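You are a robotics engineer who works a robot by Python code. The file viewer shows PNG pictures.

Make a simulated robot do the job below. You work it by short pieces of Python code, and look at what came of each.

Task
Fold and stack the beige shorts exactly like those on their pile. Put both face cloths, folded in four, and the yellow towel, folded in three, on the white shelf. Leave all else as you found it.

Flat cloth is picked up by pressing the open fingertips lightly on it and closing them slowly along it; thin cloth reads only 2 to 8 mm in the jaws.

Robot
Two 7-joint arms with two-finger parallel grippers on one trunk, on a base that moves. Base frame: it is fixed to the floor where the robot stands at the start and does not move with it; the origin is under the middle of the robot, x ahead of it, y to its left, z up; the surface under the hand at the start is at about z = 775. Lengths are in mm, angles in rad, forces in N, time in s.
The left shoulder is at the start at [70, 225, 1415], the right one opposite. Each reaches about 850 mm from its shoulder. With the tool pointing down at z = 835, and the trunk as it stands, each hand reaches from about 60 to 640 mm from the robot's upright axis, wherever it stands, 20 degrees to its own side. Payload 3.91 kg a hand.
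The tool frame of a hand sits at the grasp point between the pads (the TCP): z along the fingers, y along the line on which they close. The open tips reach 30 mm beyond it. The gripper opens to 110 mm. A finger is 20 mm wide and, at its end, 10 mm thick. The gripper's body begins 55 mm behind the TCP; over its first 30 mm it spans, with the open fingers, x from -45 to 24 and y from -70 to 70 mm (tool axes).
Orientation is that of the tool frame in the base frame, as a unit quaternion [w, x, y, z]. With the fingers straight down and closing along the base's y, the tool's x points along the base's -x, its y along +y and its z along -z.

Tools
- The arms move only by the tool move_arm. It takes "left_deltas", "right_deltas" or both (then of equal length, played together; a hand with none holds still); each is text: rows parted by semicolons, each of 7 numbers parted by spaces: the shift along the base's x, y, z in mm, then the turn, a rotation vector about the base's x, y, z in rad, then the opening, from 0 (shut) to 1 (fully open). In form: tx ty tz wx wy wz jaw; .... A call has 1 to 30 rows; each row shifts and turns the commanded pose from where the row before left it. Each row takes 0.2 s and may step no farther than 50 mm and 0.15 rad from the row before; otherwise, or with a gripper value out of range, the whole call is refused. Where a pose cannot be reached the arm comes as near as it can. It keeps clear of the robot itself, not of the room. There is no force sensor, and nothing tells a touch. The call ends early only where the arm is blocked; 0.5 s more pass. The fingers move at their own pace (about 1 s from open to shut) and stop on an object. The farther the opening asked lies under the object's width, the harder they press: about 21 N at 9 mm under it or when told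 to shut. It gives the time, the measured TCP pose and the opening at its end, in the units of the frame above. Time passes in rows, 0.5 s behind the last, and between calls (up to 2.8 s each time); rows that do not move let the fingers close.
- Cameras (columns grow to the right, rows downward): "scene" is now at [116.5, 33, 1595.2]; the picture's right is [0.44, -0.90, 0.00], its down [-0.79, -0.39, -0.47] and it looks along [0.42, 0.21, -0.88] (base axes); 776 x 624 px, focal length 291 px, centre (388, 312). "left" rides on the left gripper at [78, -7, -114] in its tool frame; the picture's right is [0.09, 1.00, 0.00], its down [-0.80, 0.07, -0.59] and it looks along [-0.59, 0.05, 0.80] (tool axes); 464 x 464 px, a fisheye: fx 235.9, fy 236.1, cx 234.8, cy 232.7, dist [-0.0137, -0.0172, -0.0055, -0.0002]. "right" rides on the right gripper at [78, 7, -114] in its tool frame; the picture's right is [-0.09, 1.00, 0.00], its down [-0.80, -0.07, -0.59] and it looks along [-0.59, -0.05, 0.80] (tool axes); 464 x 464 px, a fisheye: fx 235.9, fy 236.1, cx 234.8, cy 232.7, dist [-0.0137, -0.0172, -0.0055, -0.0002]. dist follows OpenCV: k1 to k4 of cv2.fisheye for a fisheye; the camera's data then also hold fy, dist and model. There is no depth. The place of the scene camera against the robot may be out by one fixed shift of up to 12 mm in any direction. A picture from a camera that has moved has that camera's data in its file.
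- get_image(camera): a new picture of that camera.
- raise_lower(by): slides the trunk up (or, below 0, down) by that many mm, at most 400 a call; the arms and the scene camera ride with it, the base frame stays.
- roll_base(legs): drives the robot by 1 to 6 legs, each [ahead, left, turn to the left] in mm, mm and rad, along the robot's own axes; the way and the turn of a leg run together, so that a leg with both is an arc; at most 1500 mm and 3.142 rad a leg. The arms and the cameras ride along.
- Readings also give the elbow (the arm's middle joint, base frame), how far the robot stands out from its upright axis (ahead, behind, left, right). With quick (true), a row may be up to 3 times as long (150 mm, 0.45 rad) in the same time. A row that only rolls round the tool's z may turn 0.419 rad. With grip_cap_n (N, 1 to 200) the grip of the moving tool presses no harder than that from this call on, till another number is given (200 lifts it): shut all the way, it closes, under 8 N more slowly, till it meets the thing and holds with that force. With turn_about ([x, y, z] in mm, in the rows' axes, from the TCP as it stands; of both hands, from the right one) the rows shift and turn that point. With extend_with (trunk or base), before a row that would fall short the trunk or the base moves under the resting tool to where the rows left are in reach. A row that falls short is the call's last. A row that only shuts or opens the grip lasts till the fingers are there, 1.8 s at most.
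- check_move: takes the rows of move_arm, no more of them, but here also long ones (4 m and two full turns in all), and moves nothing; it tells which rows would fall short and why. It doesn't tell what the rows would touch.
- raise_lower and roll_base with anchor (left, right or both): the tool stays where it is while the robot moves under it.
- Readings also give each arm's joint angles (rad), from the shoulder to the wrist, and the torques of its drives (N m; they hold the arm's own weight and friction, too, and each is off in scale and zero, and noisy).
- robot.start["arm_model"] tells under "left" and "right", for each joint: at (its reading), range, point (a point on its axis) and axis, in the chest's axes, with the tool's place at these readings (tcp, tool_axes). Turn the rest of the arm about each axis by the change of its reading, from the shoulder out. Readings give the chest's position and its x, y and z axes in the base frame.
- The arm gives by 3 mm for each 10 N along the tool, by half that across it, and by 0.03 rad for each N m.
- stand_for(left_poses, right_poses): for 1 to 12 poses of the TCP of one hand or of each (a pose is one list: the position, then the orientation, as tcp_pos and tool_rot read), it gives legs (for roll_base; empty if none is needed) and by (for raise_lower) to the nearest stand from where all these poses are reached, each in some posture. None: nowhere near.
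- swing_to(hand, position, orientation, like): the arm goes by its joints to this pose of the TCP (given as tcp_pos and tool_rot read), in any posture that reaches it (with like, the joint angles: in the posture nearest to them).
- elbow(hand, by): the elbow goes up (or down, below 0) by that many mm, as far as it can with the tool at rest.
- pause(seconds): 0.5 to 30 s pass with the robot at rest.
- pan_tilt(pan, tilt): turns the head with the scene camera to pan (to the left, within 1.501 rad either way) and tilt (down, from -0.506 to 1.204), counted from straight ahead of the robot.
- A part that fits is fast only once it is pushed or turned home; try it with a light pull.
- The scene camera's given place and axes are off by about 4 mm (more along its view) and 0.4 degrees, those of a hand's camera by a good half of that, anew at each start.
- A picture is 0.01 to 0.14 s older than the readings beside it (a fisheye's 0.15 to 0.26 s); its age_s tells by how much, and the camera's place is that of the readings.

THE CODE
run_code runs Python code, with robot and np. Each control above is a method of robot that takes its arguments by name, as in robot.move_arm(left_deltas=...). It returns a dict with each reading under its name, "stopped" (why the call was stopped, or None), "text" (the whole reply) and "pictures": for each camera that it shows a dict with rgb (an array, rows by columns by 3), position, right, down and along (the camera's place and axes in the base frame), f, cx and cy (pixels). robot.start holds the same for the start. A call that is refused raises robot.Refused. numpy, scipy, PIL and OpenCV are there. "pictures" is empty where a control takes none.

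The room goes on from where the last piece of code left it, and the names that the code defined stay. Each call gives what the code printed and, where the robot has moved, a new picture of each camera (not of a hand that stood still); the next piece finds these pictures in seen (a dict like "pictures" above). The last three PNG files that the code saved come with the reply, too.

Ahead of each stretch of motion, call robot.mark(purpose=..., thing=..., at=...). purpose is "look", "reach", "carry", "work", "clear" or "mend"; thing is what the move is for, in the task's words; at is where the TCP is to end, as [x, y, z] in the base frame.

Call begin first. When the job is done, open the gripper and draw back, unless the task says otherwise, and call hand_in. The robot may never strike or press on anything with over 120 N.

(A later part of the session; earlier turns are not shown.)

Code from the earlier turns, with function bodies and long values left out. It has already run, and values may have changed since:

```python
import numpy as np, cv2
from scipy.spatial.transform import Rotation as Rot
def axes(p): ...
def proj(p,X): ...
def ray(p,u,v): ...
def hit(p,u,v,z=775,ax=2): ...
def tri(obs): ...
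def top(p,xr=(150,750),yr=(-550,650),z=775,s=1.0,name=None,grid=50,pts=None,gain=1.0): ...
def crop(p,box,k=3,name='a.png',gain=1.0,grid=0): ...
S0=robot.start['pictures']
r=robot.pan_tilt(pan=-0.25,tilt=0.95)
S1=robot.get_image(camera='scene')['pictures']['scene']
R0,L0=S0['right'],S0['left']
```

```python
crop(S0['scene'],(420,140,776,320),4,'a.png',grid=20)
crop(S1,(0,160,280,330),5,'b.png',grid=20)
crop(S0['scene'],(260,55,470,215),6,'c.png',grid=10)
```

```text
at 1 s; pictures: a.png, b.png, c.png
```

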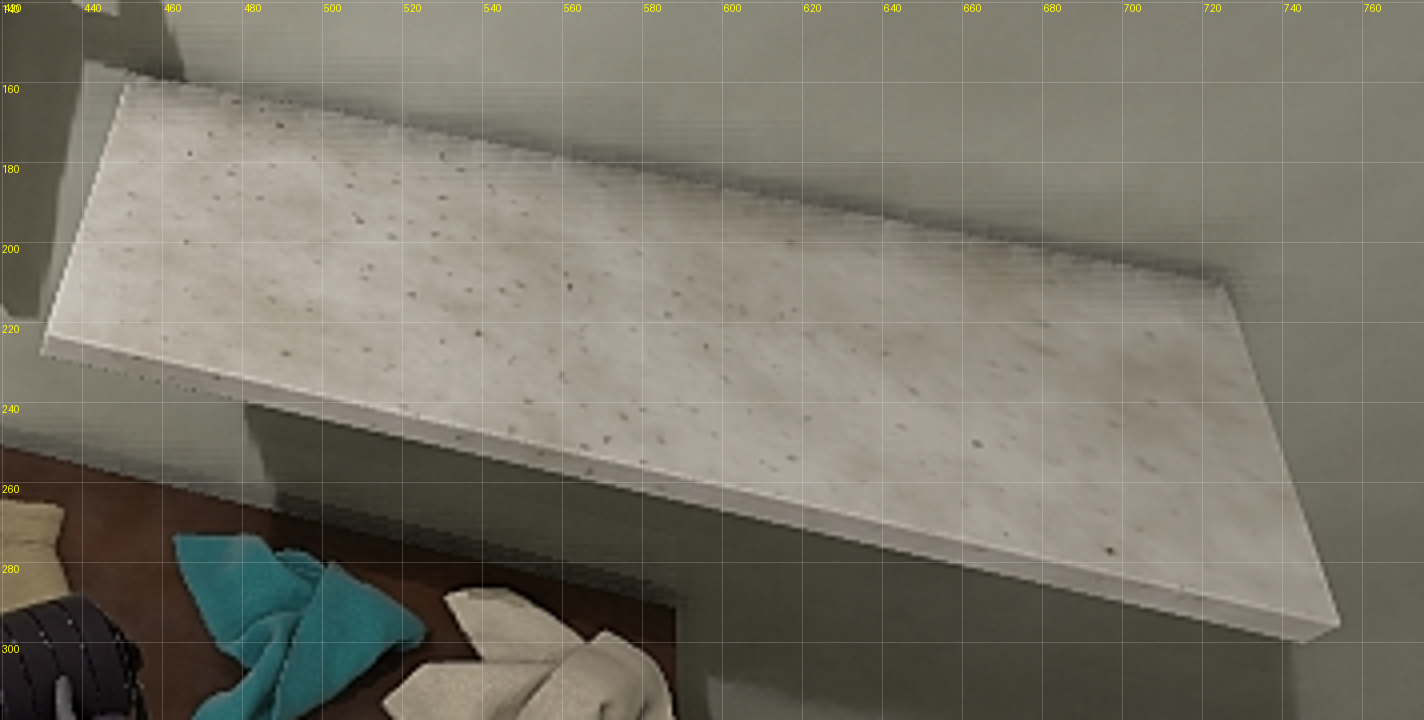

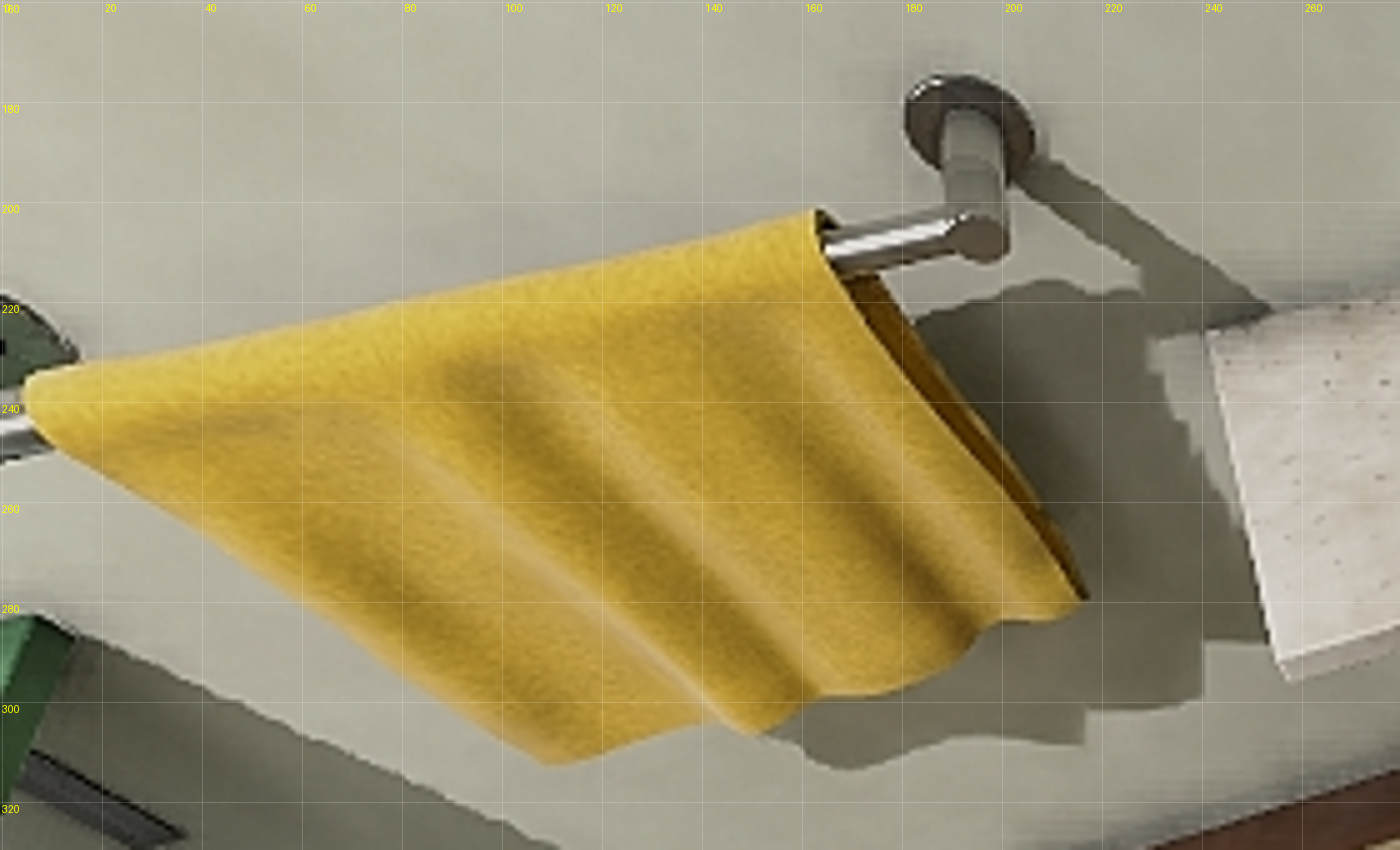

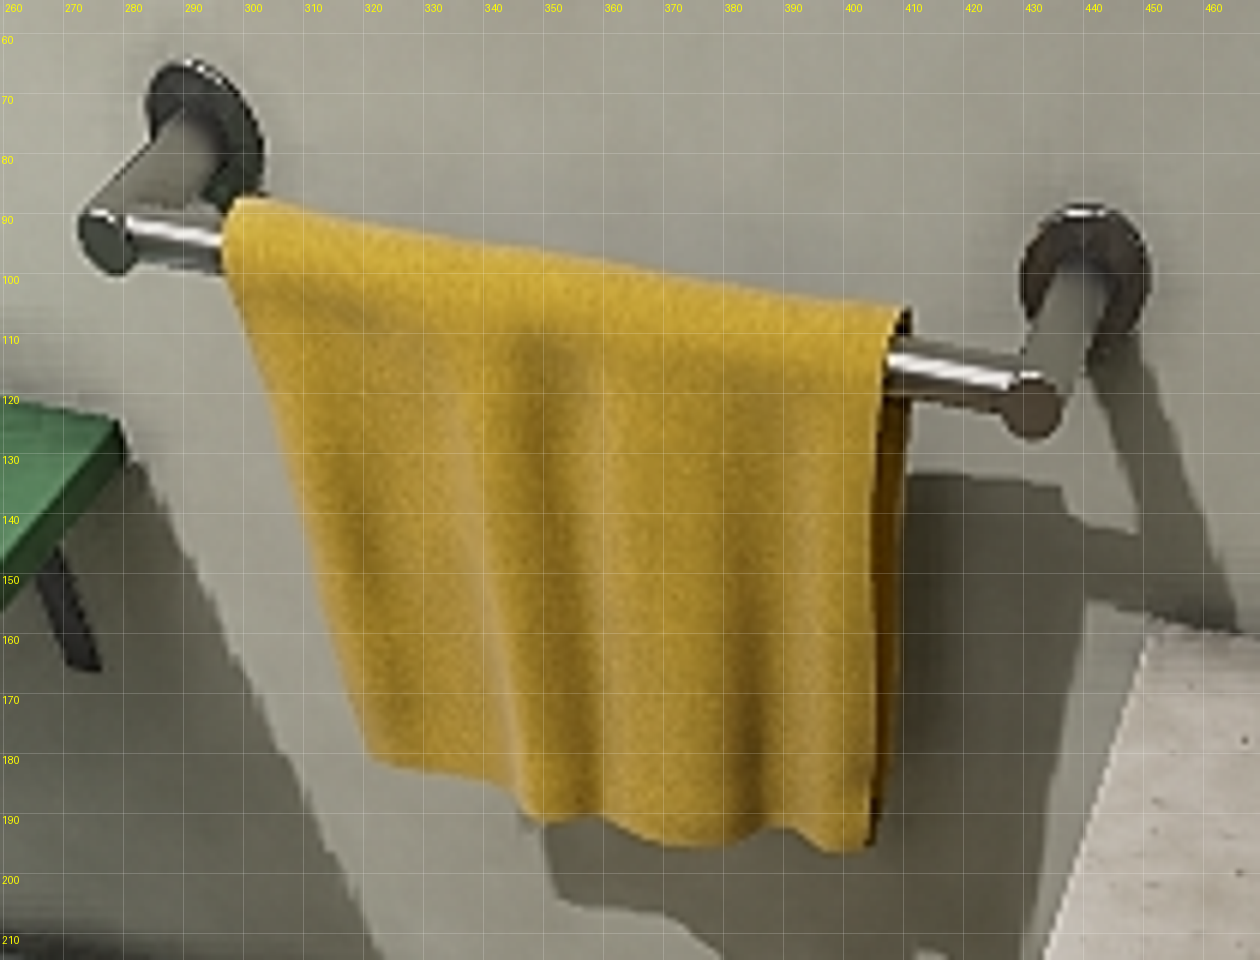

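```python
A0=S0['scene']
np.set_printoptions(precision=1,suppress=True)
TH=np.radians(8.4)
eu=np.array([np.cos(TH),np.sin(TH),0]); ev=np.array([-np.sin(TH),np.cos(TH),0]); ez=np.array([0,0,1.])
def toT(X): X=np.asarray(X,float); return np.stack([X@eu,X@ev,X[...,2]],-1)
def toB(T): T=np.asarray(T,float); return T[...,0:1]*eu+T[...,1:2]*ev+T[...,2:3]*ez
def hitu(p,u,v,U):
    d=ray(p,u,v); o=np.asarray(p['position'],float); return o+d*(U-o@eu)/(d@eu)
for nm,a,b in [('shelfFL',(431,223),(255.5,291)),('shelfBL',(451,160),(241.3,226.5)),('shelfFR',(754,295.5),(498.5,219.5)),('shelfBR',(725,210),(454,177)),('railR',(431.3,122.3),(195.3,207.3)),('plateR',(440.3,100),(193.3,185)),('towelBR',(404.5,195.5),(216.5,280)),('towelBL',(321.5,181),(108,312)),('tableBR',(588.5,291.5),(418.5,269.5))]:
    X,e=tri([(A0,*a),(S1,*b)]); print(nm,toT(X),e, 'at wall 815:',toT(hitu(A0,*a,815)),toT(hitu(S1,*b,815)))
print('table back',toT(hit(S1,418.5,269.5)),toT(hit(S1,200,338)),toT(hit(A0,299,223)))
print('front edge',toT(hit(L0,403,96)),toT(hit(L0,270,76.5)),toT(hit(R0,320,36)),toT(hit(R0,150,74)), toT(hit(S1,507,400)))
for nm,P,uv in [('hemLo',L0,(396.3,108.8)),('hemLi',L0,(211.2,96.6)),('hemRi',L0,(162.4,103.5)),('hemRo',R0,(136.3,94.2)),('crotch',L0,(202.2,216)),('crotchR',R0,(386.5,177.6))]:
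    print(nm,toT(hit(P,*uv,777)))
print('scene')
for nm,q in [('wL',(688,555)),('wR',(746,157)),('crotch',(420,307)),('hemLi',(227,313)),('hemRi',(237,246))]:
    print(nm,toT([*q,775]))
```

```text
shelfFL [ 607.8   70.7 1116.5] [2.3, 2.3] at wall 815: [815.   93.8 908.7] [815.  117.  910.6]
shelfBL [ 854.6   75.3 1107.5] [4.0, 4.0] at wall 815: [ 815.    71.9 1129.3] [ 815.    69.1 1139.2]
shelfFR [ 575.7 -522.8 1152.8] [1.6, 1.6] at wall 815: [ 815.  -808.3  917.1] [ 815.  -779.4  915. ]
shelfBR [ 839.5 -555.6 1120.5] [2.2, 2.2] at wall 815: [ 815.  -534.5 1138.9] [ 815.  -539.5 1134.7]
railR [ 753.2  123.2 1245.8] [1.8, 1.8] at wall 815: [ 815.   133.5 1209.5] [ 815.   139.1 1212.5]
plateR [ 837.7  123.8 1248. ] [1.4, 1.4] at wall 815: [ 815.   120.2 1257.5] [ 815.   118.8 1260.9]
towelBR [ 735.   166.6 1063.1] [1.6, 1.6] at wall 815: [815.  186.2 991.5] [815.  193.3 994.3]
towelBL [ 718.8  396.1 1067.9] [4.1, 4.1] at wall 815: [815.  458.7 977. ] [815.  464.6 987. ]
tableBR [ 749.3 -418.   851.1] [2.0, 2.0] at wall 815: [ 815.  -464.9  769.9] [ 815.  -456.8  774.9]
table back [ 814.9 -456.8  775. ] [814.5 344.2 775. ] [796.8 588.2 775. ]
front edge [247.7 560.4 775. ] [250.1 340.4 775. ] [247.6 147.2 775. ] [253.4 -64.3 775. ] [ 252.4 -463.6  775. ]
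hemLo [273.4 545.2 777. ]
hemLi [275.2 262.  777. ]
hemRi [275.7 194.7 777. ]
hemRo [272.3 -88.6 777. ]
crotch [461.6 228.9 777. ]
crotchR [458.9 230.5 777. ]
scene
wL [761.7 448.5 775. ]
wR [760.9  46.3 775. ]
crotch [460.3 242.4 775. ]
hemLi [270.3 276.5 775. ]
hemRi [270.4 208.7 775. ]
at 1 s; pictures: none, as the robot has not moved
```

```python
kin=r'''
from scipy.optimize import least_squares
AM=robot.start['arm_model']
def fk(side,q):
    m=AM[side]; R=np.eye(3); t=np.zeros(3); pts=[]; axs=[]
    for i in range(7):
        p=np.array(m['point'][i]); a=np.array(m['axis'][i]); a=a/np.linalg.norm(a)
        pts.append(R@p+t); axs.append(R@a)
        th=q[i]-m['at'][i]; K=np.array([[0,-a[2],a[1]],[a[2],0,-a[0]],[-a[1],a[0],0]])
        Ri=np.eye(3)+np.sin(th)*K+(1-np.cos(th))*K@K
        t=t+R@(p-Ri@p); R=R@Ri
    return R@np.array(m['tcp'])+t, R@np.array(m['tool_axes']).T, np.array(pts), np.array(axs)
def ik(side,P,Rt,q0,iters=60):
    lo,hi=np.array(AM[side]['range']).T; lo=lo+0.04; hi=hi-0.04; q=np.clip(np.array(q0,float),lo,hi); mid=(lo+hi)/2
    for it in range(iters):
        p,R,pts,axs=fk(side,q)
        e=np.r_[(P-p),300*Rot.from_matrix(Rt@R.T).as_rotvec()]
        if np.linalg.norm(e)<0.5 and it>8: break
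        J=np.vstack([np.cross(axs,p-pts).T,300*axs.T])
        W=np.ones(7)
        for rep in range(3):
            Jw=J*W; Ji=Jw.T@np.linalg.inv(Jw@Jw.T+400*np.eye(6))
            dq=W*(Ji@e)
            if it<iters-15 and it<9:
                g=-0.25*((q-mid)/((hi-lo)/2))**3; dq=dq+W*((np.eye(7)-Ji@Jw)@(g*W))
            bad=((q+dq<lo)&(q<=lo+1e-6))|((q+dq>hi)&(q>=hi-1e-6))
            if not bad.any(): break
            W[bad]=0
        n=np.abs(dq).max()
        if n>0.35: dq*=0.35/n
        q=np.clip(q+dq,lo,hi)
    p,R,pts,axs=fk(side,q)
    return q,np.linalg.norm(np.r_[(P-p),300*Rot.from_matrix(Rt@R.T).as_rotvec()])
def Rz(a): return Rot.from_rotvec([0,0,a]).as_matrix()
def Rx(a): return Rot.from_rotvec([a,0,0]).as_matrix()
def Ry(a): return Rot.from_rotvec([0,a,0]).as_matrix()
DOWN=np.diag([-1.,1,-1])
def ori(yaw=0,tilt=0,roll=0,lean=0):
    # degrees, table frame. yaw: about vertical; tilt: fingers point ahead (about closing axis); lean: fingers point to the left (about the ahead axis); roll about tool z
    return Rz(np.radians(yaw))@Rx(np.radians(lean))@Ry(-np.radians(tilt))@DOWN@Rz(np.radians(roll))
def segd(a,b,c,d,n=8):
    s=np.linspace(0,1,n)[:,None]; A=a+(b-a)*s; B=c+(d-c)*s
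    return np.linalg.norm(A[:,None]-B[None],axis=-1).min()
def caps(side,q):
    p,R,pts,axs=fk(side,q)
    cam=p+R@np.array([78,0,-114.])
    return [(pts[1],pts[3],55),(pts[3],pts[5],45),(pts[5],p-R[:,2]*100,48),(p-R[:,2]*80-R[:,1]*45,p-R[:,2]*80+R[:,1]*45,35),(p-R[:,2]*60,p+R[:,2]*20,15),(cam,cam,25)]
def armgap(ql,qr):
    return min(segd(a,b,c,d)-r1-r2 for a,b,r1 in caps('left',ql) for c,d,r2 in caps('right',qr))
def chestT(st):
    u,v,h,z=st; return np.array([u,v,z]),Rz(np.radians(h))
def solve_path(side,poses,st,q0=None):
    o,Rc=chestT(st); q=AM[side]['at'] if q0 is None else q0; out=[]
    for P,R in poses:
        q,e=ik(side,Rc.T@(np.array(P,float)-o),Rc.T@R,q); out.append((q,e))
    return out
'''
open('kin.py','w').write(kin); exec(kin)
import time
def foldposes(n=7,yf0=0,yf1=-20,tf=35,yn=0,lean0=0,lean1=30):
    L=[];Rr=[]
    for s in np.linspace(0,np.pi,n):
        f=s/np.pi
        L.append(([730,229+185*np.cos(s),803+140*np.sin(s)],ori(yf0+(yf1-yf0)*f,tf)))
        Rr.append(([305,229+297*np.cos(s),803+210*np.sin(s)],Rx(np.radians(lean0+(lean1-lean0)*f))@ori(yn,0)))
    return L,Rr
t=time.time()
L,Rr=foldposes(yn=90)
res=[]
for h in (-15,-30,-45):
  for v0 in (250,330,410):
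    for z in (1215,1315):
        st=(60,v0,h,z)
        a=solve_path('left',L,st); b=solve_path('right',Rr,st)
        print(st,'L',round(max(e for q,e in a),1),'R',round(max(e for q,e in b),1),'gap',[round(armgap(x[0],y[0])) for x,y in zip(a,b)])
print(time.time()-t)
```

```text
(60, 250, -15, 1215) L 0.3 R 83.7 gap [-85, -84, -21, 120, 165, 230, 257]
(60, 250, -15, 1315) L 77.0 R 69.9 gap [-67, -73, -17, 100, 185, 236, 252]
(60, 330, -15, 1215) L 20.9 R 102.7 gap [-77, -48, 54, 120, 185, 237, 240]
(60, 330, -15, 1315) L 83.7 R 35.7 gap [-64, -54, 33, 132, 199, 238, 229]
(60, 410, -15, 1215) L 90.9 R 120.7 gap [-46, 5, 101, 135, 199, 246, 266]
(60, 410, -15, 1315) L 119.6 R 59.0 gap [-42, 3, 73, 152, 205, 247, 243]
(60, 250, -30, 1215) L 0.3 R 89.9 gap [-46, -84, -50, 102, 191, 227, 259]
(60, 250, -30, 1315) L 0.3 R 91.8 gap [-27, -75, -45, 89, 180, 236, 264]
(60, 330, -30, 1215) L 0.2 R 105.0 gap [-71, -70, 34, 156, 208, 239, 255]
(60, 330, -30, 1315) L 29.8 R 44.0 gap [-76, -74, 21, 128, 198, 245, 256]
(60, 410, -30, 1215) L 101.9 R 124.9 gap [-65, -3, 102, 175, 212, 232, 236]
(60, 410, -30, 1315) L 67.6 R 62.2 gap [-69, -15, 69, 157, 207, 236, 261]
(60, 250, -45, 1215) L 0.4 R 100.6 gap [49, -19, -85, 63, 180, 219, 255]
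(60, 250, -45, 1315) L 0.3 R 102.1 gap [58, -10, -71, 52, 166, 228, 264]
(60, 330, -45, 1215) L 0.3 R 110.6 gap [-46, -92, -8, 144, 203, 234, 258]
(60, 330, -45, 1315) L 0.3 R 48.7 gap [-19, -83, -12, 115, 193, 238, 264]
(60, 410, -45, 1215) L 0.2 R 122.8 gap [-79, -44, 82, 179, 202, 231, 260]
(60, 410, -45, 1315) L 21.8 R 60.7 gap [-78, -53, 52, 151, 203, 238, 258]
2.3130171298980713
at 1 s; pictures: none, as the robot has not moved
```

```python
def plan2(h,v0,D,z,u0=30,yf=25,tf=35,l0=-25,l1=0,yn=-90,verbose=False):
    F=[(185,0),(D/2,110),(-D/2,110),(-185,0)]; N=[(297,0),(D/2+20,190),(-D/2+20,190),(-297,0)]
    out=[];qa=None;qb=None
    for i in range(4):
        st=(u0,v0-(D if i>1 else 0),h,z); f=i/3
        a=solve_path('left',[([305,229+N[i][0],803+N[i][1]],Rx(np.radians(l0+(l1-l0)*f))@ori(yn,0))],st,qa)[0]; qa=a[0]
        b=solve_path('right',[([730,229+F[i][0],803+F[i][1]],ori(yf,tf))],st,qb)[0]; qb=b[0]
        out.append((round(a[1]),round(b[1]),round(armgap(qa,qb))))
        if verbose: print(np.round(qa,2).tolist(),np.round(qb,2).tolist())
    return out
for yn in (-90,90):
  for h in (15,30):
    for v0 in (220,290):
      for z in (1265,1365):
        print(yn,h,v0,z,plan2(h,v0,280,z,yn=yn))
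```

```text
-90 15 220 1265 [(0, 5, 265), (53, 0, 181), (53, 0, 185), (0, 0, 68)]
-90 15 220 1365 [(0, 63, 246), (0, 0, 169), (0, 0, 163), (0, 116, 134)]
-90 15 290 1265 [(0, 0, 261), (40, 0, 168), (50, 0, 175), (0, 0, 49)]
-90 15 290 1365 [(11, 26, 255), (0, 0, 148), (0, 0, 147), (0, 0, 77)]
-90 30 220 1265 [(0, 0, 267), (61, 0, 187), (61, 0, 188), (0, 0, 83)]
-90 30 220 1365 [(0, 7, 267), (0, 0, 178), (0, 0, 173), (0, 0, 92)]
-90 30 290 1265 [(0, 0, 260), (48, 0, 161), (55, 0, 162), (0, 0, 43)]
-90 30 290 1365 [(0, 0, 265), (0, 0, 167), (0, 0, 162), (0, 0, 74)]
90 15 220 1265 [(0, 5, 249), (53, 0, 171), (53, 0, 172), (0, 0, 68)]
90 15 220 1365 [(0, 63, 246), (0, 0, 153), (0, 0, 144), (0, 116, 134)]
90 15 290 1265 [(0, 0, 242), (40, 0, 160), (50, 0, 158), (0, 0, 49)]
90 15 290 1365 [(5, 26, 241), (0, 0, 125), (0, 0, 121), (0, 0, 77)]
90 30 220 1265 [(0, 0, 259), (62, 0, 184), (61, 0, 181), (0, 0, 77)]
90 30 220 1365 [(0, 7, 258), (0, 0, 172), (0, 0, 164), (0, 0, 92)]
90 30 290 1265 [(0, 0, 243), (48, 0, 139), (55, 0, 133), (0, 0, 40)]
90 30 290 1365 [(0, 0, 249), (0, 0, 156), (0, 0, 147), (0, 0, 74)]
at 1 s; pictures: none, as the robot has not moved
```

```python
BOXES={'shelf':([590,-565,1100],[830,62,1130]),'towel':([715,145,1045],[775,440,1265]),'wall':([820,-2000,0],[1000,2000,2500])}
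def boxd(P,b):
    lo,hi=np.array(b[0]),np.array(b[1]); return np.linalg.norm(np.maximum(np.maximum(lo-P,P-hi),0),axis=-1).min()
def envgap(side,q,st,names=('shelf','towel')):
    o,Rc=chestT(st); out=[]
    for nm in names:
        g=1e9
        for a,b,r in caps(side,q):
            P=(a+(b-a)*np.linspace(0,1,14)[:,None])@Rc.T+o
            g=min(g,boxd(P,BOXES[nm])-r)
        out.append(round(g))
    return out
def plan3(h,v0,D,z,u0=30,yf=0,tf=(30,40,45,40),tn=(0,10,10,0),verbose=False):
    F=[(156,0),(D/2+5,95),(-D/2+5,95),(-145,0)]; N=[(266,0),(D/2+15,185),(-D/2+15,185),(-255,0)]
    out=[];qa=None;qb=None
    for i in range(4):
        st=(u0,v0-(D if i>1 else 0),h,z); f=i/3
        a=solve_path('left',[([292,229+N[i][0],803+N[i][1]],ori(0,tn[i]))],st,qa)[0]; qa=a[0]
        b=solve_path('right',[([733,229+F[i][0],803+F[i][1]],ori(yf,tf[i]))],st,qb)[0]; qb=b[0]
        out.append((round(a[1]),round(b[1]),round(armgap(qa,qb)),envgap('right',qb,st)))
        if verbose: print(np.round(qa,2).tolist(),np.round(qb,2).tolist())
    return out
for h in (10,20,30):
    for v0 in (200,260):
      for z in (1280,1340):
        print(h,v0,z,plan3(h,v0,230,z,tf=(30,45,45,40)))
```

```text
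10 200 1280 [(0, 55, 224, [167, 84]), (20, 0, 121, [147, 43]), (20, 0, 124, [20, 47]), (0, 3, 60, [68, 108])]
10 200 1340 [(0, 84, 227, [162, 93]), (0, 1, 116, [176, 43]), (0, 1, 116, [13, 47]), (0, 35, 77, [62, 122])]
10 260 1280 [(0, 19, 203, [195, 70]), (11, 0, 127, [156, 43]), (11, 0, 130, [25, 47]), (0, 0, 35, [84, 107])]
10 260 1340 [(0, 54, 210, [185, 84]), (0, 0, 116, [161, 43]), (0, 0, 118, [18, 47]), (0, 13, 81, [56, 107])]
20 200 1280 [(0, 14, 219, [174, 66]), (9, 0, 155, [131, 43]), (9, 0, 156, [23, 47]), (0, 0, 63, [83, 107])]
20 200 1340 [(0, 49, 226, [161, 78]), (0, 0, 143, [136, 43]), (0, 0, 144, [16, 47]), (0, 2, 89, [55, 107])]
20 260 1280 [(0, 0, 213, [181, 61]), (14, 0, 145, [145, 43]), (14, 0, 146, [27, 47]), (0, 0, 42, [91, 107])]
20 260 1340 [(0, 14, 211, [192, 65]), (0, 0, 133, [144, 43]), (0, 0, 133, [20, 47]), (0, 0, 59, [72, 107])]
30 200 1280 [(0, 0, 229, [160, 61]), (12, 0, 166, [123, 43]), (12, 0, 166, [25, 47]), (0, 0, 69, [90, 107])]
30 200 1340 [(0, 9, 224, [174, 63]), (0, 0, 159, [118, 43]), (0, 0, 157, [17, 47]), (0, 0, 79, [70, 107])]
30 260 1280 [(0, 0, 221, [178, 61]), (15, 0, 154, [140, 43]), (15, 0, 154, [28, 47]), (0, 0, 47, [95, 107])]
30 260 1340 [(0, 0, 216, [177, 61]), (0, 0, 140, [139, 43]), (0, 0, 141, [22, 47]), (0, 0, 55, [78, 107])]
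at 1 s; pictures: none, as the robot has not moved
```

```python
ctl=r'''
np.set_printoptions(precision=1,suppress=True)
ST={'r':None}
def upd(r):
    ST['r']=r; return r
RT=Rz(TH)
def q2R(q): return Rot.from_quat([q[1],q[2],q[3],q[0]]).as_matrix()
def R2q(R): q=Rot.from_matrix(R).as_quat(); return [float(q[3]),float(q[0]),float(q[1]),float(q[2])]
def pose(side,r=None):
    r=r or ST['r']; return toT(r[side+'_tcp_pos']), RT.T@q2R(r[side+'_tool_rot'])
def stand(r=None):
    r=r or ST['r']; x,y,h=r['robot x, y, heading']; p=toT([x,y,0]); c=toT(r['chest position'])
    return (float(c[0]),float(c[1]),float(np.degrees(h-TH)),float(c[2]))
def leg_to(u,v,h):
    x,y,hh=ST['r']['robot x, y, heading']; B=toB([u,v,0.]); d=Rz(-hh)@(B-np.array([x,y,0])); th=np.radians(h)+TH-hh
    if abs(th)<1e-4: a=d[:2]
    else:
        V=np.array([[np.sin(th),-(1-np.cos(th))],[1-np.cos(th),np.sin(th)]])/th; a=np.linalg.solve(V,d[:2])
    return [float(a[0]),float(a[1]),float(th)]
def show(r=None):
    r=r or ST['r']
    print('t',r['time_s'],'stopped',r['stopped'],'stand',np.round(stand(r),1))
    for s in('left','right'):
        P,R=pose(s,r); print(' ',s,P,'z',np.round(R[:,2],2).tolist(),'y',np.round(R[:,1],2).tolist(),'w',r[s+'_width'],'elbow',toT(r[s+'_elbow']),'tq',r[s+'_joint torques'])
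def mark(purpose,thing,atT): robot.mark(purpose=purpose,thing=thing,at=[float(round(x,1)) for x in toB(atT)])
def camT(p,shift=None):
    q=dict(p); q['position']=toT(p['position'])
    for k in('right','down','along'): q[k]=RT.T@np.asarray(p[k],float)
    if shift is not None: q['position']=q['position']+np.asarray(shift)
    return q
'''
open('ctl.py','w').write(ctl); exec(ctl)
upd(r)
leg=leg_to(40,230,28); print(leg)
mark('reach','beige shorts',[335,462,953])
r=upd(robot.roll_base(legs=[leg])); show()
mark('reach','beige shorts',[335,462,845])
r=upd(robot.raise_lower(by=-105)); show()
mark('look','beige shorts',[335,462,845])
r=upd(robot.pan_tilt(pan=-0.52,tilt=0.98)); print(r['text'])
```

```text
[81.53035860573141, 223.70054418314209, 0.636299847725936]
t 4.2 stopped None stand [  40.1  239.    29.2 1414.8]
  left [130.9 670.2 986.1] z [-0.0, -0.0, -1.0] y [-0.49, 0.87, -0.0] w 109.9 elbow [-101.6  400.1 1137. ] tq [1.64, 2.02, 0.45, 8.35, 0.02, 0.06, 0.01]
  right [328.9 473.3 953.6] z [-0.0, -0.0, -1.0] y [-0.49, 0.87, -0.0] w 109.9 elbow [ 224.9  126.5 1120. ] tq [6.15, -6.31, 1.3, 10.68, 0.02, -0.07, 0.04]
t 6.1 stopped None stand [  40.1  238.2   29.2 1309.6]
  left [130.5 669.8 882.1] z [-0.0, -0.0, -1.0] y [-0.49, 0.87, -0.0] w 109.9 elbow [-101.6  400.1 1031. ] tq [2.74, 1.09, 0.93, 7.84, 0.0, 0.09, -0.08]
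  right [328.8 472.5 848.8] z [-0.0, -0.0, -1.0] y [-0.49, 0.87, -0.0] w 109.9 elbow [ 224.9  126.5 1014. ] tq [5.98, -6.97, 1.3, 10.21, 0.03, 0.06, 0.08]
time_s: 7.2
left_tcp_pos: [31.9, 682.0, 881.4]
left_tool_rot: [-0.001, -0.321, 0.947, -0.001]
left_width: 109.9
left_joint angles: [-0.449, -0.061, 0.281, 2.185, 0.387, -1.751, -0.661]
left_joint torques: [2.07, 1.42, 0.73, 7.84, -0.03, 0.0, -0.01]
left_elbow: [-159.0, 382.0, 1031.0]
right_tcp_pos: [256.2, 515.8, 848.5]
right_tool_rot: [-0.001, -0.32, 0.947, -0.001]
right_width: 109.9
right_joint angles: [0.087, -0.086, -0.771, 1.573, 0.005, -1.698, 0.771]
right_joint torques: [6.41, -6.58, 0.94, 10.28, 0.04, -0.05, 0.07]
right_elbow: [204.0, 158.0, 1014.0]
trunk travel left (down, up): [-805.0, 135.0]
robot x, y, heading: [4.2, 241.0, 0.657]
stands out: [420.0, 260.0, 400.0, 290.0]
chest position: [5.0, 241.6, 1309.6]
chest axes: [[0.7947, 0.607, -0.002], [-0.607, 0.7947, -0.0011], [0.0009, 0.0021, 1.0]]
head pan, tilt: [-0.52, 0.981]
at 7 s; pictures: scene, right, left
```

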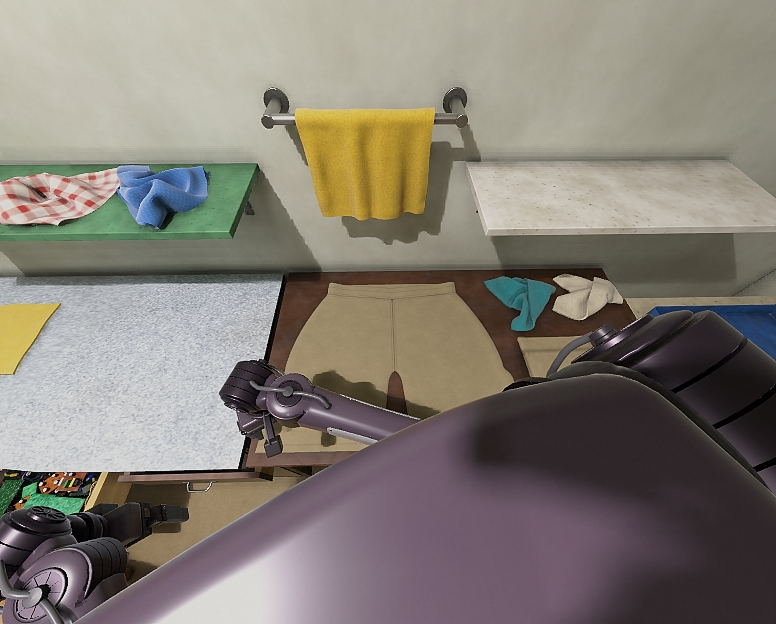

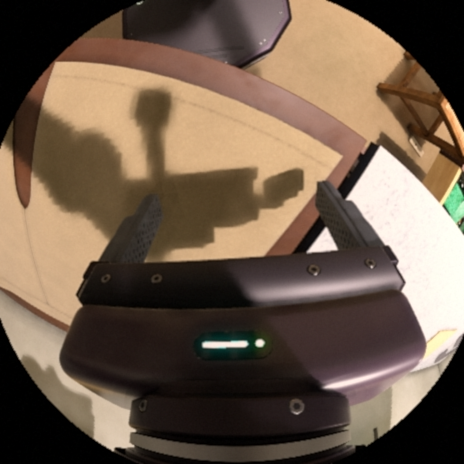

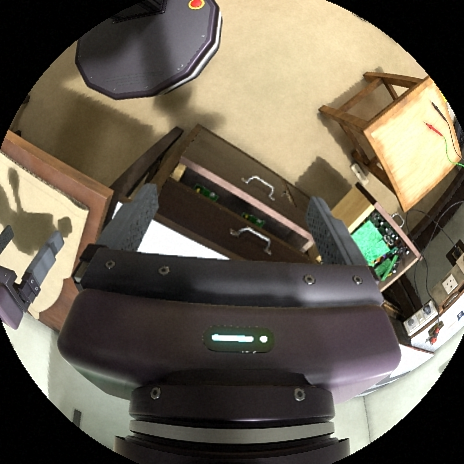

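```python
S2=seen['scene']; R2=seen['right']; L2=seen['left']
crop(S2,(230,255,650,480),3.4,'a.png',grid=10)
crop(S2,(245,75,776,250),2.8,'b.png',grid=10)
crop(R2,(0,30,400,280),3.5,'c.png',grid=10)
```

```text
at 7 s; pictures: a.png, b.png, c.png
```

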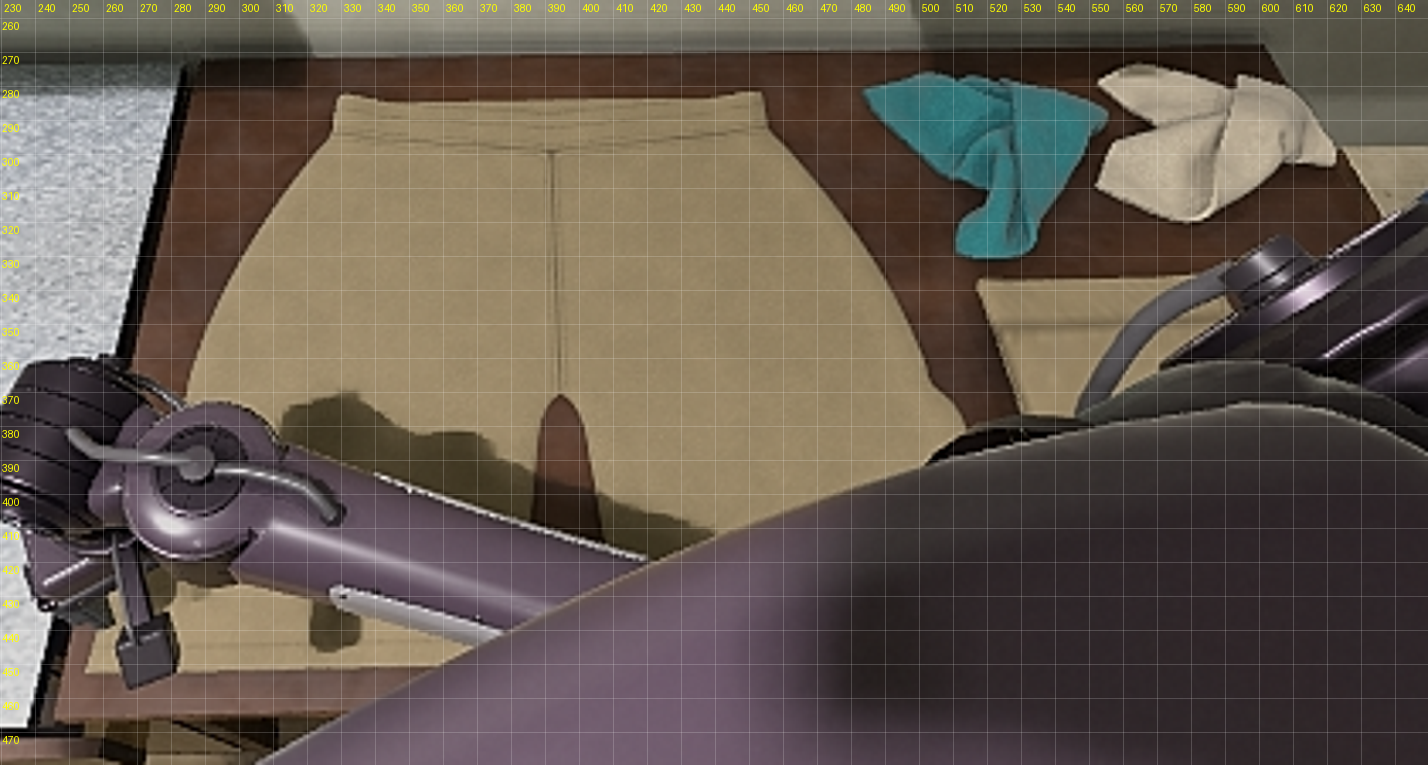

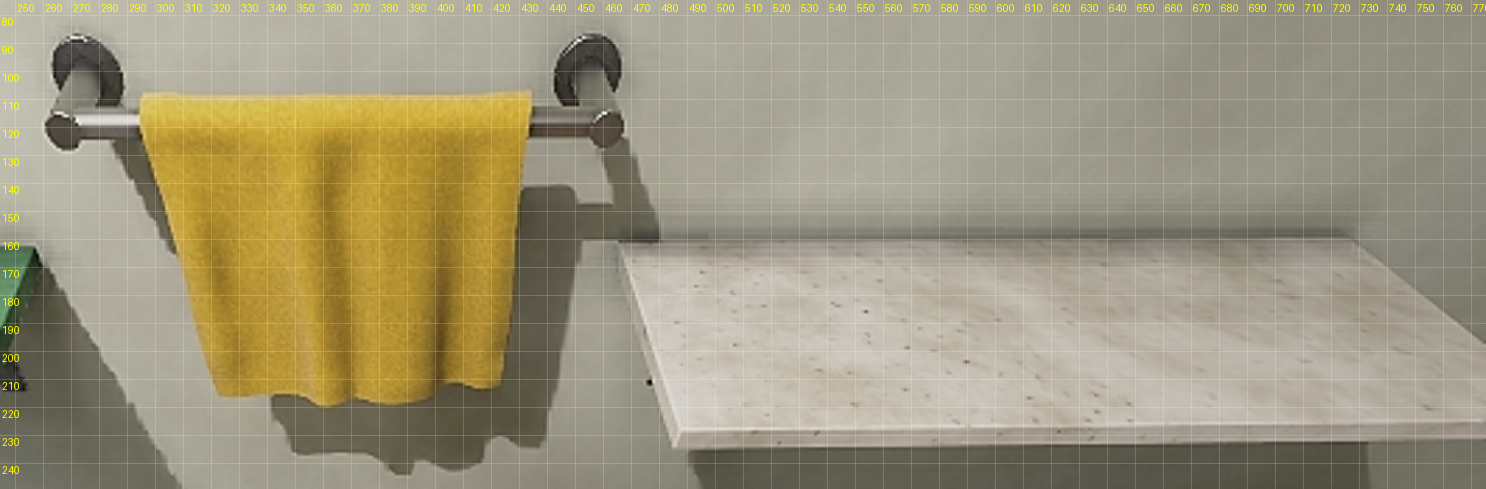

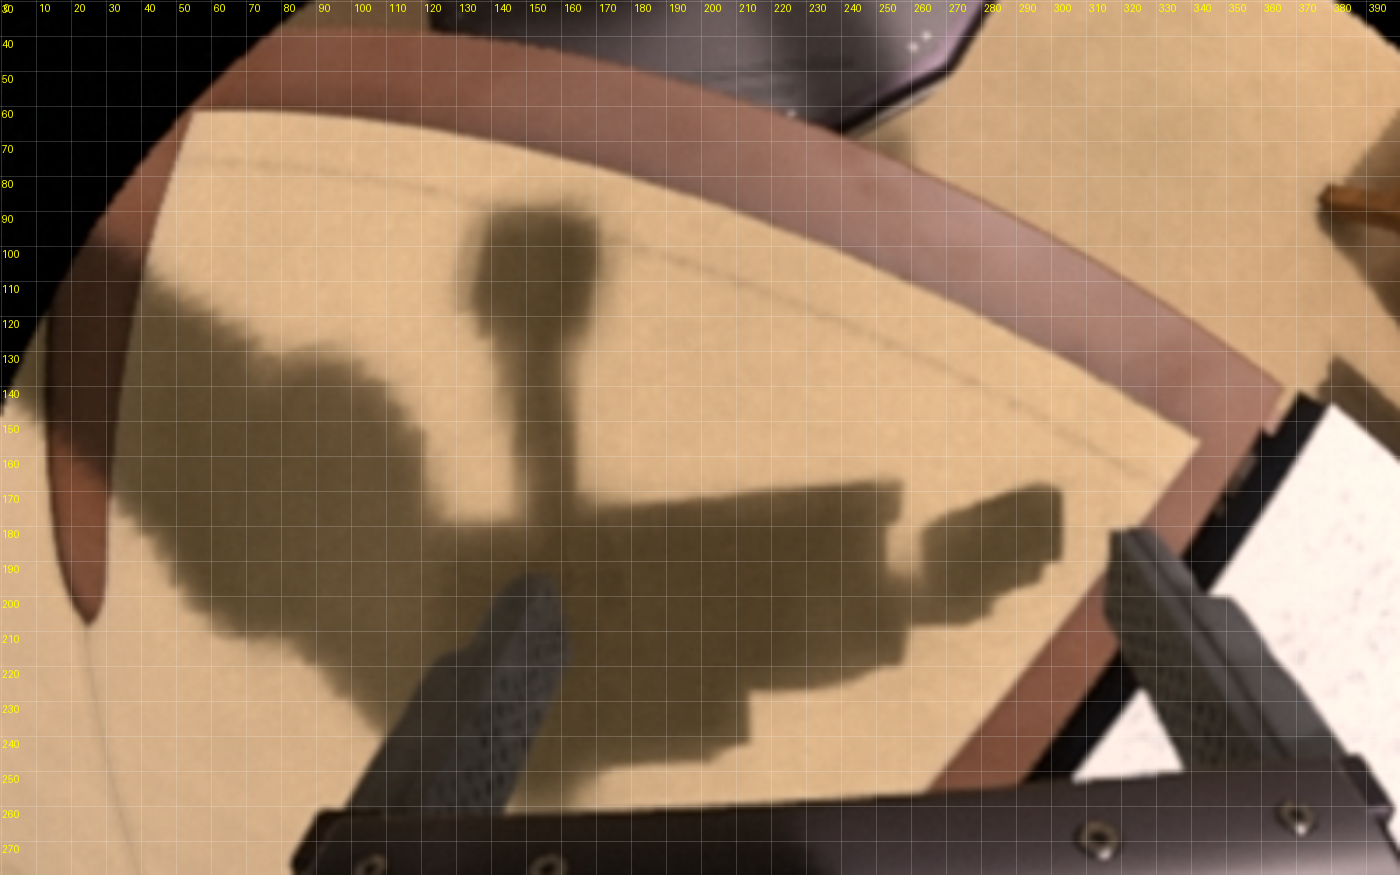

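```python
PICS={'A0':(A0,'scene',-0.001),'S1':(S1,'scene',-0.001),'S2':(S2,'scene',0.657),'R0':(R0,'right',0),'L0':(L0,'left',0),'R2':(R2,'right',0)}
OBS={
'wL':{'A0':(329.8,239.8),'S2':(329.2,282.4)},
'wR':{'A0':(435.2,266.2),'S1':(293.1,321.3),'S2':(453.9,281.6)},
'seam':{'A0':(375.2,267.5),'S1':(235,358),'S2':(391.9,299.2)},
'crotch':{'A0':(351.5,324.8),'S1':(245.6,429.5),'S2':(394.2,370.4),'R0':(386.5,177.6),'L0':(202.2,216),'R2':(24.9,208.1)},
'hemLo':{'S2':(254.5,452.1),'R2':(342.4,155.2),'L0':(396.6,108.6)},
'hemLi':{'R0':(395.5,58.6),'L0':(211.2,96.6),'R2':(55.2,61.2),'S1':tuple(proj(S1,np.array([[227,313,775.]]))[0])},
'hemRi':{'R0':(358.3,53.6),'L0':(162.4,103.5),'S1':tuple(proj(S1,np.array([[237,246,775.]]))[0])},
'hemRo':{'R0':(136.3,94.2),'L0':(31.3,147.3)},
'tFL':{'S2':(245.4,466.3),'R2':(366.4,140.4),'L0':(402.5,96)},
'tBR':{'A0':(588.5,291.2),'S1':(418.6,269.5),'S2':(601.3,267.7)},
'teal':{'A0':(463.2,273.5),'S1':(320.7,312.5),'S2':(483,281.6)},
'shFL':{'A0':(431.3,223),'S1':(256.2,291.3),'S2':(487,227.7)},
'shBL':{'A0':(451,159.5),'S1':(241.3,226.5),'S2':(465.9,160.9)},
'shBR':{'A0':(725,210),'S1':(454,177),'S2':(728.4,160.2)},
'shFR':{'A0':(754,295.5),'S1':(498.6,219.5)},
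'railR':{'A0':(431.3,121.8),'S1':(195,207),'S2':(460.9,120.6)},
'railL':{'A0':(277.2,94.5),'S2':(267,121.3)},
'twBL':{'A0':(321.5,181),'S1':(108,312),'S2':(322.7,215.9)},
'twBR':{'A0':(404.3,195.3),'S1':(216.5,280),'S2':(423.4,212)},
'twTL':{'A0':(298.2,87.7),'S1':(4.9,234.7),'S2':(295.6,108)},
'twTR':{'A0':(410.5,106.2),'S1':(163.1,201.3),'S2':(434.1,107.4)},
}
FLAT={'wL':776.5,'wR':776.5,'seam':776.5,'crotch':776.5,'hemLo':776.5,'hemLi':776.5,'hemRi':776.5,'hemRo':776.5,'tFL':775,'tBR':775}
def corr(p,cam,head,c):
    q=dict(p); A=axes(p); k={'scene':0,'right':6,'left':12}[cam]
    A2=Rot.from_rotvec(c[k:k+3]/1000).as_matrix()@A
    q['position']=np.asarray(p['position'],float)+c[k+3:k+6]@A+(Rz(head)@c[18:21] if cam=='scene' else 0)
    q['right'],q['down'],q['along']=A2; return q
def bundle():
    names=list(OBS); X0=np.array([tri([(PICS[k][0],*uv) for k,uv in OBS[n].items()])[0] for n in names])
    def res(x):
        c=x[:21]; dz=x[21]; X=x[22:].reshape(-1,3); C={k:corr(p,cam,h,c) for k,(p,cam,h) in PICS.items()}; o=[]
        for i,n in enumerate(names):
            for k,uv in OBS[n].items(): o+=list((proj(C[k],X[i:i+1])[0]-uv)/0.6)
            if n in FLAT: o.append((X[i,2]-FLAT[n]-dz)/0.7)
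        o+=list(c/np.array([5,5,5,3,3,5,3,3,3,2,2,2.5,3,3,3,2,2,2.5,7,7,7])); o.append(dz/3)
        return np.array(o)
    s=least_squares(res,np.r_[np.zeros(22),X0.ravel()],loss='soft_l1')
    return s.x[:21],s.x[21],dict(zip(names,s.x[22:].reshape(-1,3))),s
CAL,dz,PT,s=bundle()
print(CAL,dz,np.sqrt(np.mean(s.fun**2)))
for n,X in PT.items(): print(n,toT(X))
```

```text
[-8.4 -5.9 -2.4  3.6  4.4 -0.7  0.2 -0.3  1.3 -0.4  1.8  0.7 -0.9  0.3
 -0.9  1.3 -1.4 -2.7  2.  -1.4 -7.2] -0.7423876270936166 0.6005257929587163
wL [761.5 430.1 775.8]
wR [759.7  34.4 775.8]
seam [692.4 231.8 775.7]
crotch [460.9 230.6 775.7]
hemLo [270.4 548.8 775.8]
hemLi [272.1 263.  775.7]
hemRi [272.7 195.9 775.8]
hemRo [274.4 -90.2 775.8]
tFL [245.3 563.  774.2]
tBR [ 814.4 -470.4  774.2]
teal [759.7 -61.9 774.8]
shFL [ 599.7   59.  1121.3]
shBL [ 826.5   61.6 1126.1]
shBR [ 821.6 -553.1 1130.1]
shFR [ 588.  -547.6 1135.8]
railR [ 746.1  112.2 1246.7]
railL [ 747.7  465.  1245.6]
twBL [ 742.8  399.9 1044.2]
twBR [ 748.2  159.7 1049. ]
twTL [ 754.   409.7 1264.1]
twTR [ 761.1  161.7 1262.1]
at 7 s; pictures: none, as the robot has not moved
```

```python
mv=r'''
from scipy.interpolate import PchipInterpolator, CubicSpline
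CMD={}
def sync(sides=('left','right'),jaw=False):
    for s in sides:
        P,R=pose(s); w=ST['r'][s+'_width'] if (jaw or s not in CMD) else CMD[s][2]
        CMD[s]=(P,R,w)
def cam(p,name,r=None):
    r=r or ST['r']; return camT(corr(p,name,r['robot x, y, heading'][2],CAL))
def snap(name):
    return cam(robot.get_image(camera=name)['pictures'][name],name)
def path(side,keys,N,ease=True):
    # keys: (row, P, R, width); None keeps the value before
    P0,R0_,w0=CMD[side]; ts=[0];Ps=[np.array(P0,float)];Rs=[R0_];ws=[w0]
    for t,P,R,w in keys:
        ts.append(t); Ps.append(Ps[-1] if P is None else np.array(P,float)); Rs.append(Rs[-1] if R is None else R); ws.append(ws[-1] if w is None else w)
    rv=[np.zeros(3)]
    for i in range(1,len(Rs)): rv.append(Rot.from_matrix(Rs[i]@R0_.T).as_rotvec())
    T=np.minimum(np.arange(N+1),ts[-1]).astype(float); tt=np.array(ts,float)
    def itp(Y):
        Y=np.array(Y)
        if ease:
            return PchipInterpolator(np.r_[-1,tt,tt[-1]+1],np.vstack([Y[:1],Y,Y[-1:]]))(T)
        return np.stack([np.interp(T,tt,Y[:,k]) for k in range(Y.shape[1])],1)
    P=itp(Ps); RV=itp(rv); W=np.interp(T,tt,ws)
    return [(P[i],Rot.from_rotvec(RV[i]).as_matrix()@R0_,W[i]) for i in range(N+1)]
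def rows_of(pa):
    out=[]
    for a,b in zip(pa[:-1],pa[1:]):
        d=RT@(b[0]-a[0]); w=RT@Rot.from_matrix(b[1]@a[1].T).as_rotvec()
        out.append(np.r_[d,w,np.clip(b[2]/110,0,1)])
    return np.array(out)
def txt(rows): return '; '.join(' '.join('%.4f'%x for x in r) for r in rows)
def move(left=None,right=None,dry=False,ease=True,check=True,env=('shelf','towel','wall'),paths=None,**kw):
    if paths is None:
        K={s:k for s,k in(('left',left),('right',right)) if k}; N=int(max(k[-1][0] for k in K.values()))
        paths={s:path(s,k,N,ease) for s,k in K.items()}
    rows={s:rows_of(p) for s,p in paths.items()}; N=len(next(iter(rows.values())))
    for s,rw in rows.items():
        a=np.linalg.norm(rw[:,:3],axis=1).max(); b=np.linalg.norm(rw[:,3:6],axis=1).max()
        if dry or a>49.9 or b>0.1495: print(s,'max step',round(a,1),round(b,3),'rows',N)
        if not dry and not kw.get('quick'): assert a<=49.9 and b<=0.1495
    if dry:
        st=stand(); Q={}
        for s in('left','right'):
            q0=ST['r'][s+'_joint angles']
            Q[s]=solve_path(s,[(p[0],p[1]) for p in paths[s]],st,q0) if s in paths else [(np.array(q0),0)]*(N+1)
        for s in paths:
            print(s,'ik err',round(max(e for q,e in Q[s]),1),'env',dict(zip(env,np.min([envgap(s,q,st,env) for q,e in Q[s]],0).tolist())),'q end',np.round(Q[s][-1][0],2).tolist())
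        print('arm gap',round(min(armgap(a[0],b[0]) for a,b in zip(Q['left'],Q['right']))))
        print(robot.check_move(**{s+'_deltas':txt(rw[:30]) for s,rw in rows.items()})['text']); return
    if check and N<=30:
        c=robot.check_move(**{s+'_deltas':txt(rw) for s,rw in rows.items()}); ST['chk']=c
        if 'short' in c['text'] and not c['text'].lower().startswith(('all','no row','every')):
            print('NOT MOVED:',c['text']); raise RuntimeError('check failed')
    for i in range(0,N,30):
        r=upd(robot.move_arm(**{s+'_deltas':txt(rw[i:i+30]) for s,rw in rows.items()},**kw))
        if r['stopped']: print('STOPPED',r['text']); sync(list(paths)); show(); raise RuntimeError('stopped')
    for s,p in paths.items():
        CMD[s]=p[-1]; P,R=pose(s)
        print(' ',s,'at',P,'err',P-p[-1][0],'rot err %.3f'%np.linalg.norm(Rot.from_matrix(R@p[-1][1].T).as_rotvec()),'w',r[s+'_width'],'elbow',toT(r[s+'_elbow']),'tq',r[s+'_joint torques'])
    return r
def tipdrop(tilt): t=np.radians(abs(tilt)); return 30*np.cos(t)+10*np.sin(t)
'''
open('mv.py','w').write(mv); exec(mv); sync(jaw=True)
BOXES={'shelf':([590,-555,1100],[830,62,1132]),'towel':([728,155,1042],[780,412,1266]),'wall':([822,-2000,0],[1000,2000,2500])}
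KL=[(7,[190,610,880],ori(18,0),80),(14,[284,514,828],ori(0,0),48)]
KR=[(7,[540,430,868],ori(12,18),70),(14,[741,396,829],ori(0,30),48)]
move(KL,KR,dry=True)
```

```text
left max step 27.6 0.06 rows 14
right max step 41.1 0.082 rows 14
left ik err 0.4 env {'shelf': 504, 'towel': 408, 'wall': 490} q end [-0.22, 0.15, -0.48, 1.89, 0.48, -1.64, -0.49]
right ik err 0.3 env {'shelf': 153, 'towel': 47, 'wall': 56} q end [0.69, 0.13, -0.58, 0.76, -0.04, -1.02, 1.02]
arm gap 127
left hand would fall short: row 6, 7 (row 6: the arm would meet the robot's body; short by 15.0 mm and 0.035 rad; the last pose is in reach with the trunk moved by -300.0 mm; with extend_with the robot looks for a place from which the rows are in reach)
at 7 s; pictures: scene
```

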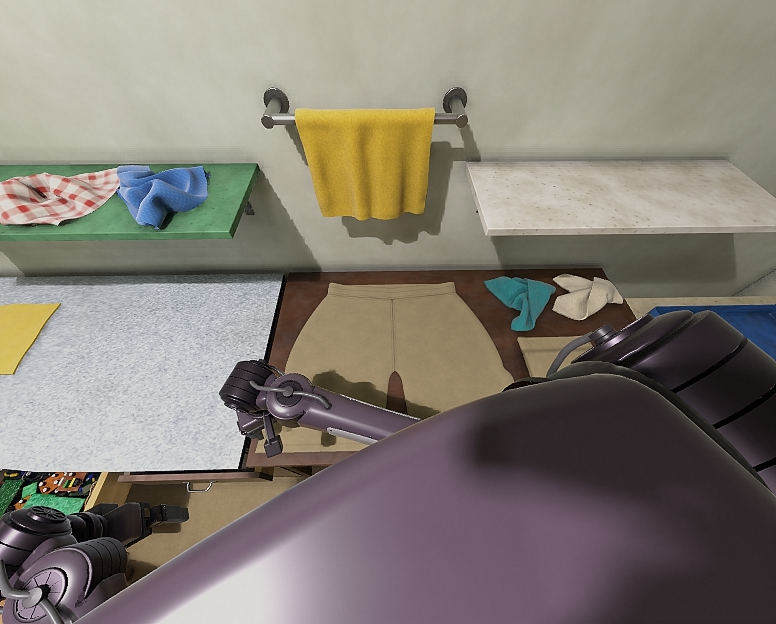

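```python
def chk(left=None,right=None,ease=True):
    K={s:k for s,k in(('left',left),('right',right)) if k}; N=int(max(k[-1][0] for k in K.values()))
    return robot.check_move(**{s+'_deltas':txt(rows_of(path(s,k,N,ease))[:30]) for s,k in K.items()})['text']
print(chk(None,KR))
for mid,yw in [([190,610,880],18),([230,630,875],18),([250,640,870],10),([200,600,860],25),([220,660,880],15)]:
    KL=[(7,mid,ori(yw,0),80),(14,[284,514,828],ori(0,0),48)]
    print(mid,chk(KL,KR),'| alone:',chk(KL,None))
```

```text
every row is in reach
[190, 610, 880] left hand would fall short: row 6, 7 (row 6: the arm would meet the robot's body; short by 15.0 mm and 0.035 rad; the last pose is in reach with the trunk moved by -300.0 mm; with extend_with the robot looks for a place from which the rows are in reach) | alone: left hand would fall short: row 6, 7 (row 6: the arm would meet the robot's body; short by 15.0 mm and 0.035 rad; the last pose is in reach with the trunk moved by -300.0 mm; with extend_with the robot looks for a place from which the rows are in reach)
[230, 630, 875] left hand would fall short: row 4, 5, 7 (row 4: the arm would meet the robot's body; short by 18.0 mm and 0.035 rad; the last pose is in reach with the trunk moved by -300.0 mm; with extend_with the robot looks for a place from which the rows are in reach) | alone: left hand would fall short: row 4, 5, 7 (row 4: the arm would meet the robot's body; short by 18.0 mm and 0.035 rad; the last pose is in reach with the trunk moved by -300.0 mm; with extend_with the robot looks for a place from which the rows are in reach)
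[250, 640, 870] every row is in reach | alone: left hand would fall short: row 13, 14 (row 13: the arm would meet the other arm; short by 16.0 mm and 0.017 rad; the last pose is in reach with the trunk moved by -300.0 mm; with extend_with the robot looks for a place from which the rows are in reach)
[200, 600, 860] left hand would fall short: row 5, 6, 7 (row 5: the arm would meet the robot's body; short by 17.0 mm and 0.017 rad; the last pose is in reach with the trunk moved by -300.0 mm; with extend_with the robot looks for a place from which the rows are in reach) | alone: left hand would fall short: row 5, 6, 7 (row 5: the arm would meet the robot's body; short by 17.0 mm and 0.017 rad; the last pose is in reach with the trunk moved by -300.0 mm; with extend_with the robot looks for a place from which the rows are in reach)
[220, 660, 880] every row is in reach | alone: left hand would fall short: row 13, 14 (row 13: the arm would meet the other arm; short by 13.0 mm and 0.017 rad; the last pose is in reach with the trunk moved by -300.0 mm; with extend_with the robot looks for a place from which the rows are in reach)
at 7 s; pictures: scene
```

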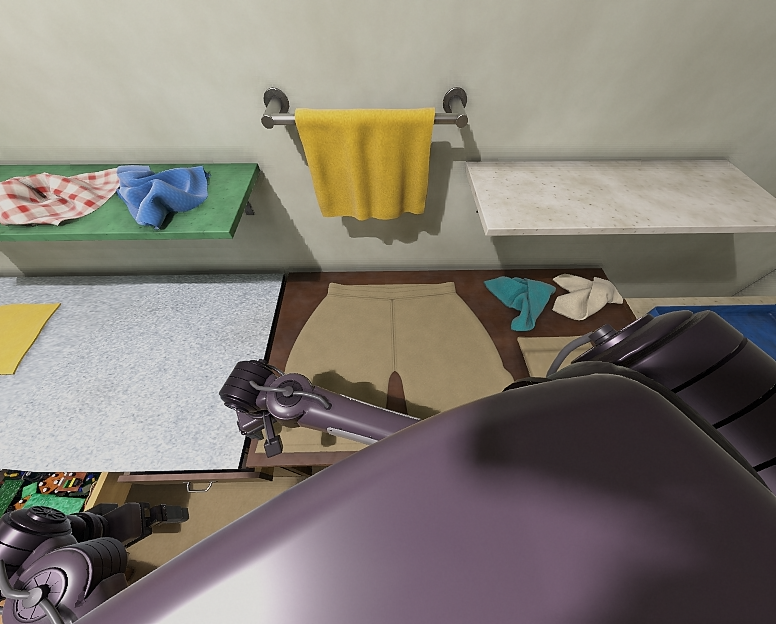

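```python
def chkseq(left=None,right=None):
    # long rows: lists of (P,R)
    kw={}
    for s,seq in(('left',left),('right',right)):
        if seq: kw[s+'_deltas']=txt(rows_of([CMD[s]]+[(np.array(P,float),R,50) for P,R in seq]))
    return robot.check_move(**kw)['text']
D=220
Ls=[([220,660,880],ori(15)),([284,514,828],ori()),([284,492,803],ori()),([284,455,900],ori(0,5)),([284,355,985],ori(0,10)),([284,15+D,900],ori(0,5)),([284,-15+D,808],ori(0,0))]
Rs=[([540,430,868],ori(12,18)),([741,396,829],ori(0,30)),([741,374,803],ori(0,30)),([738,365,850],ori(0,37)),([735,345,890],ori(0,45)),([738,105+D,850],ori(0,42)),([741,97+D,808],ori(0,38))]
print(chkseq(Ls,Rs))
```

```text
left hand would fall short: row 4, 5 (row 4: the arm would meet the robot's body; short by 56.0 mm and 0.052 rad; the last pose is in reach with the trunk moved by 100.0 mm; with extend_with the robot looks for a place from which the rows are in reach)
at 7 s; pictures: scene
```

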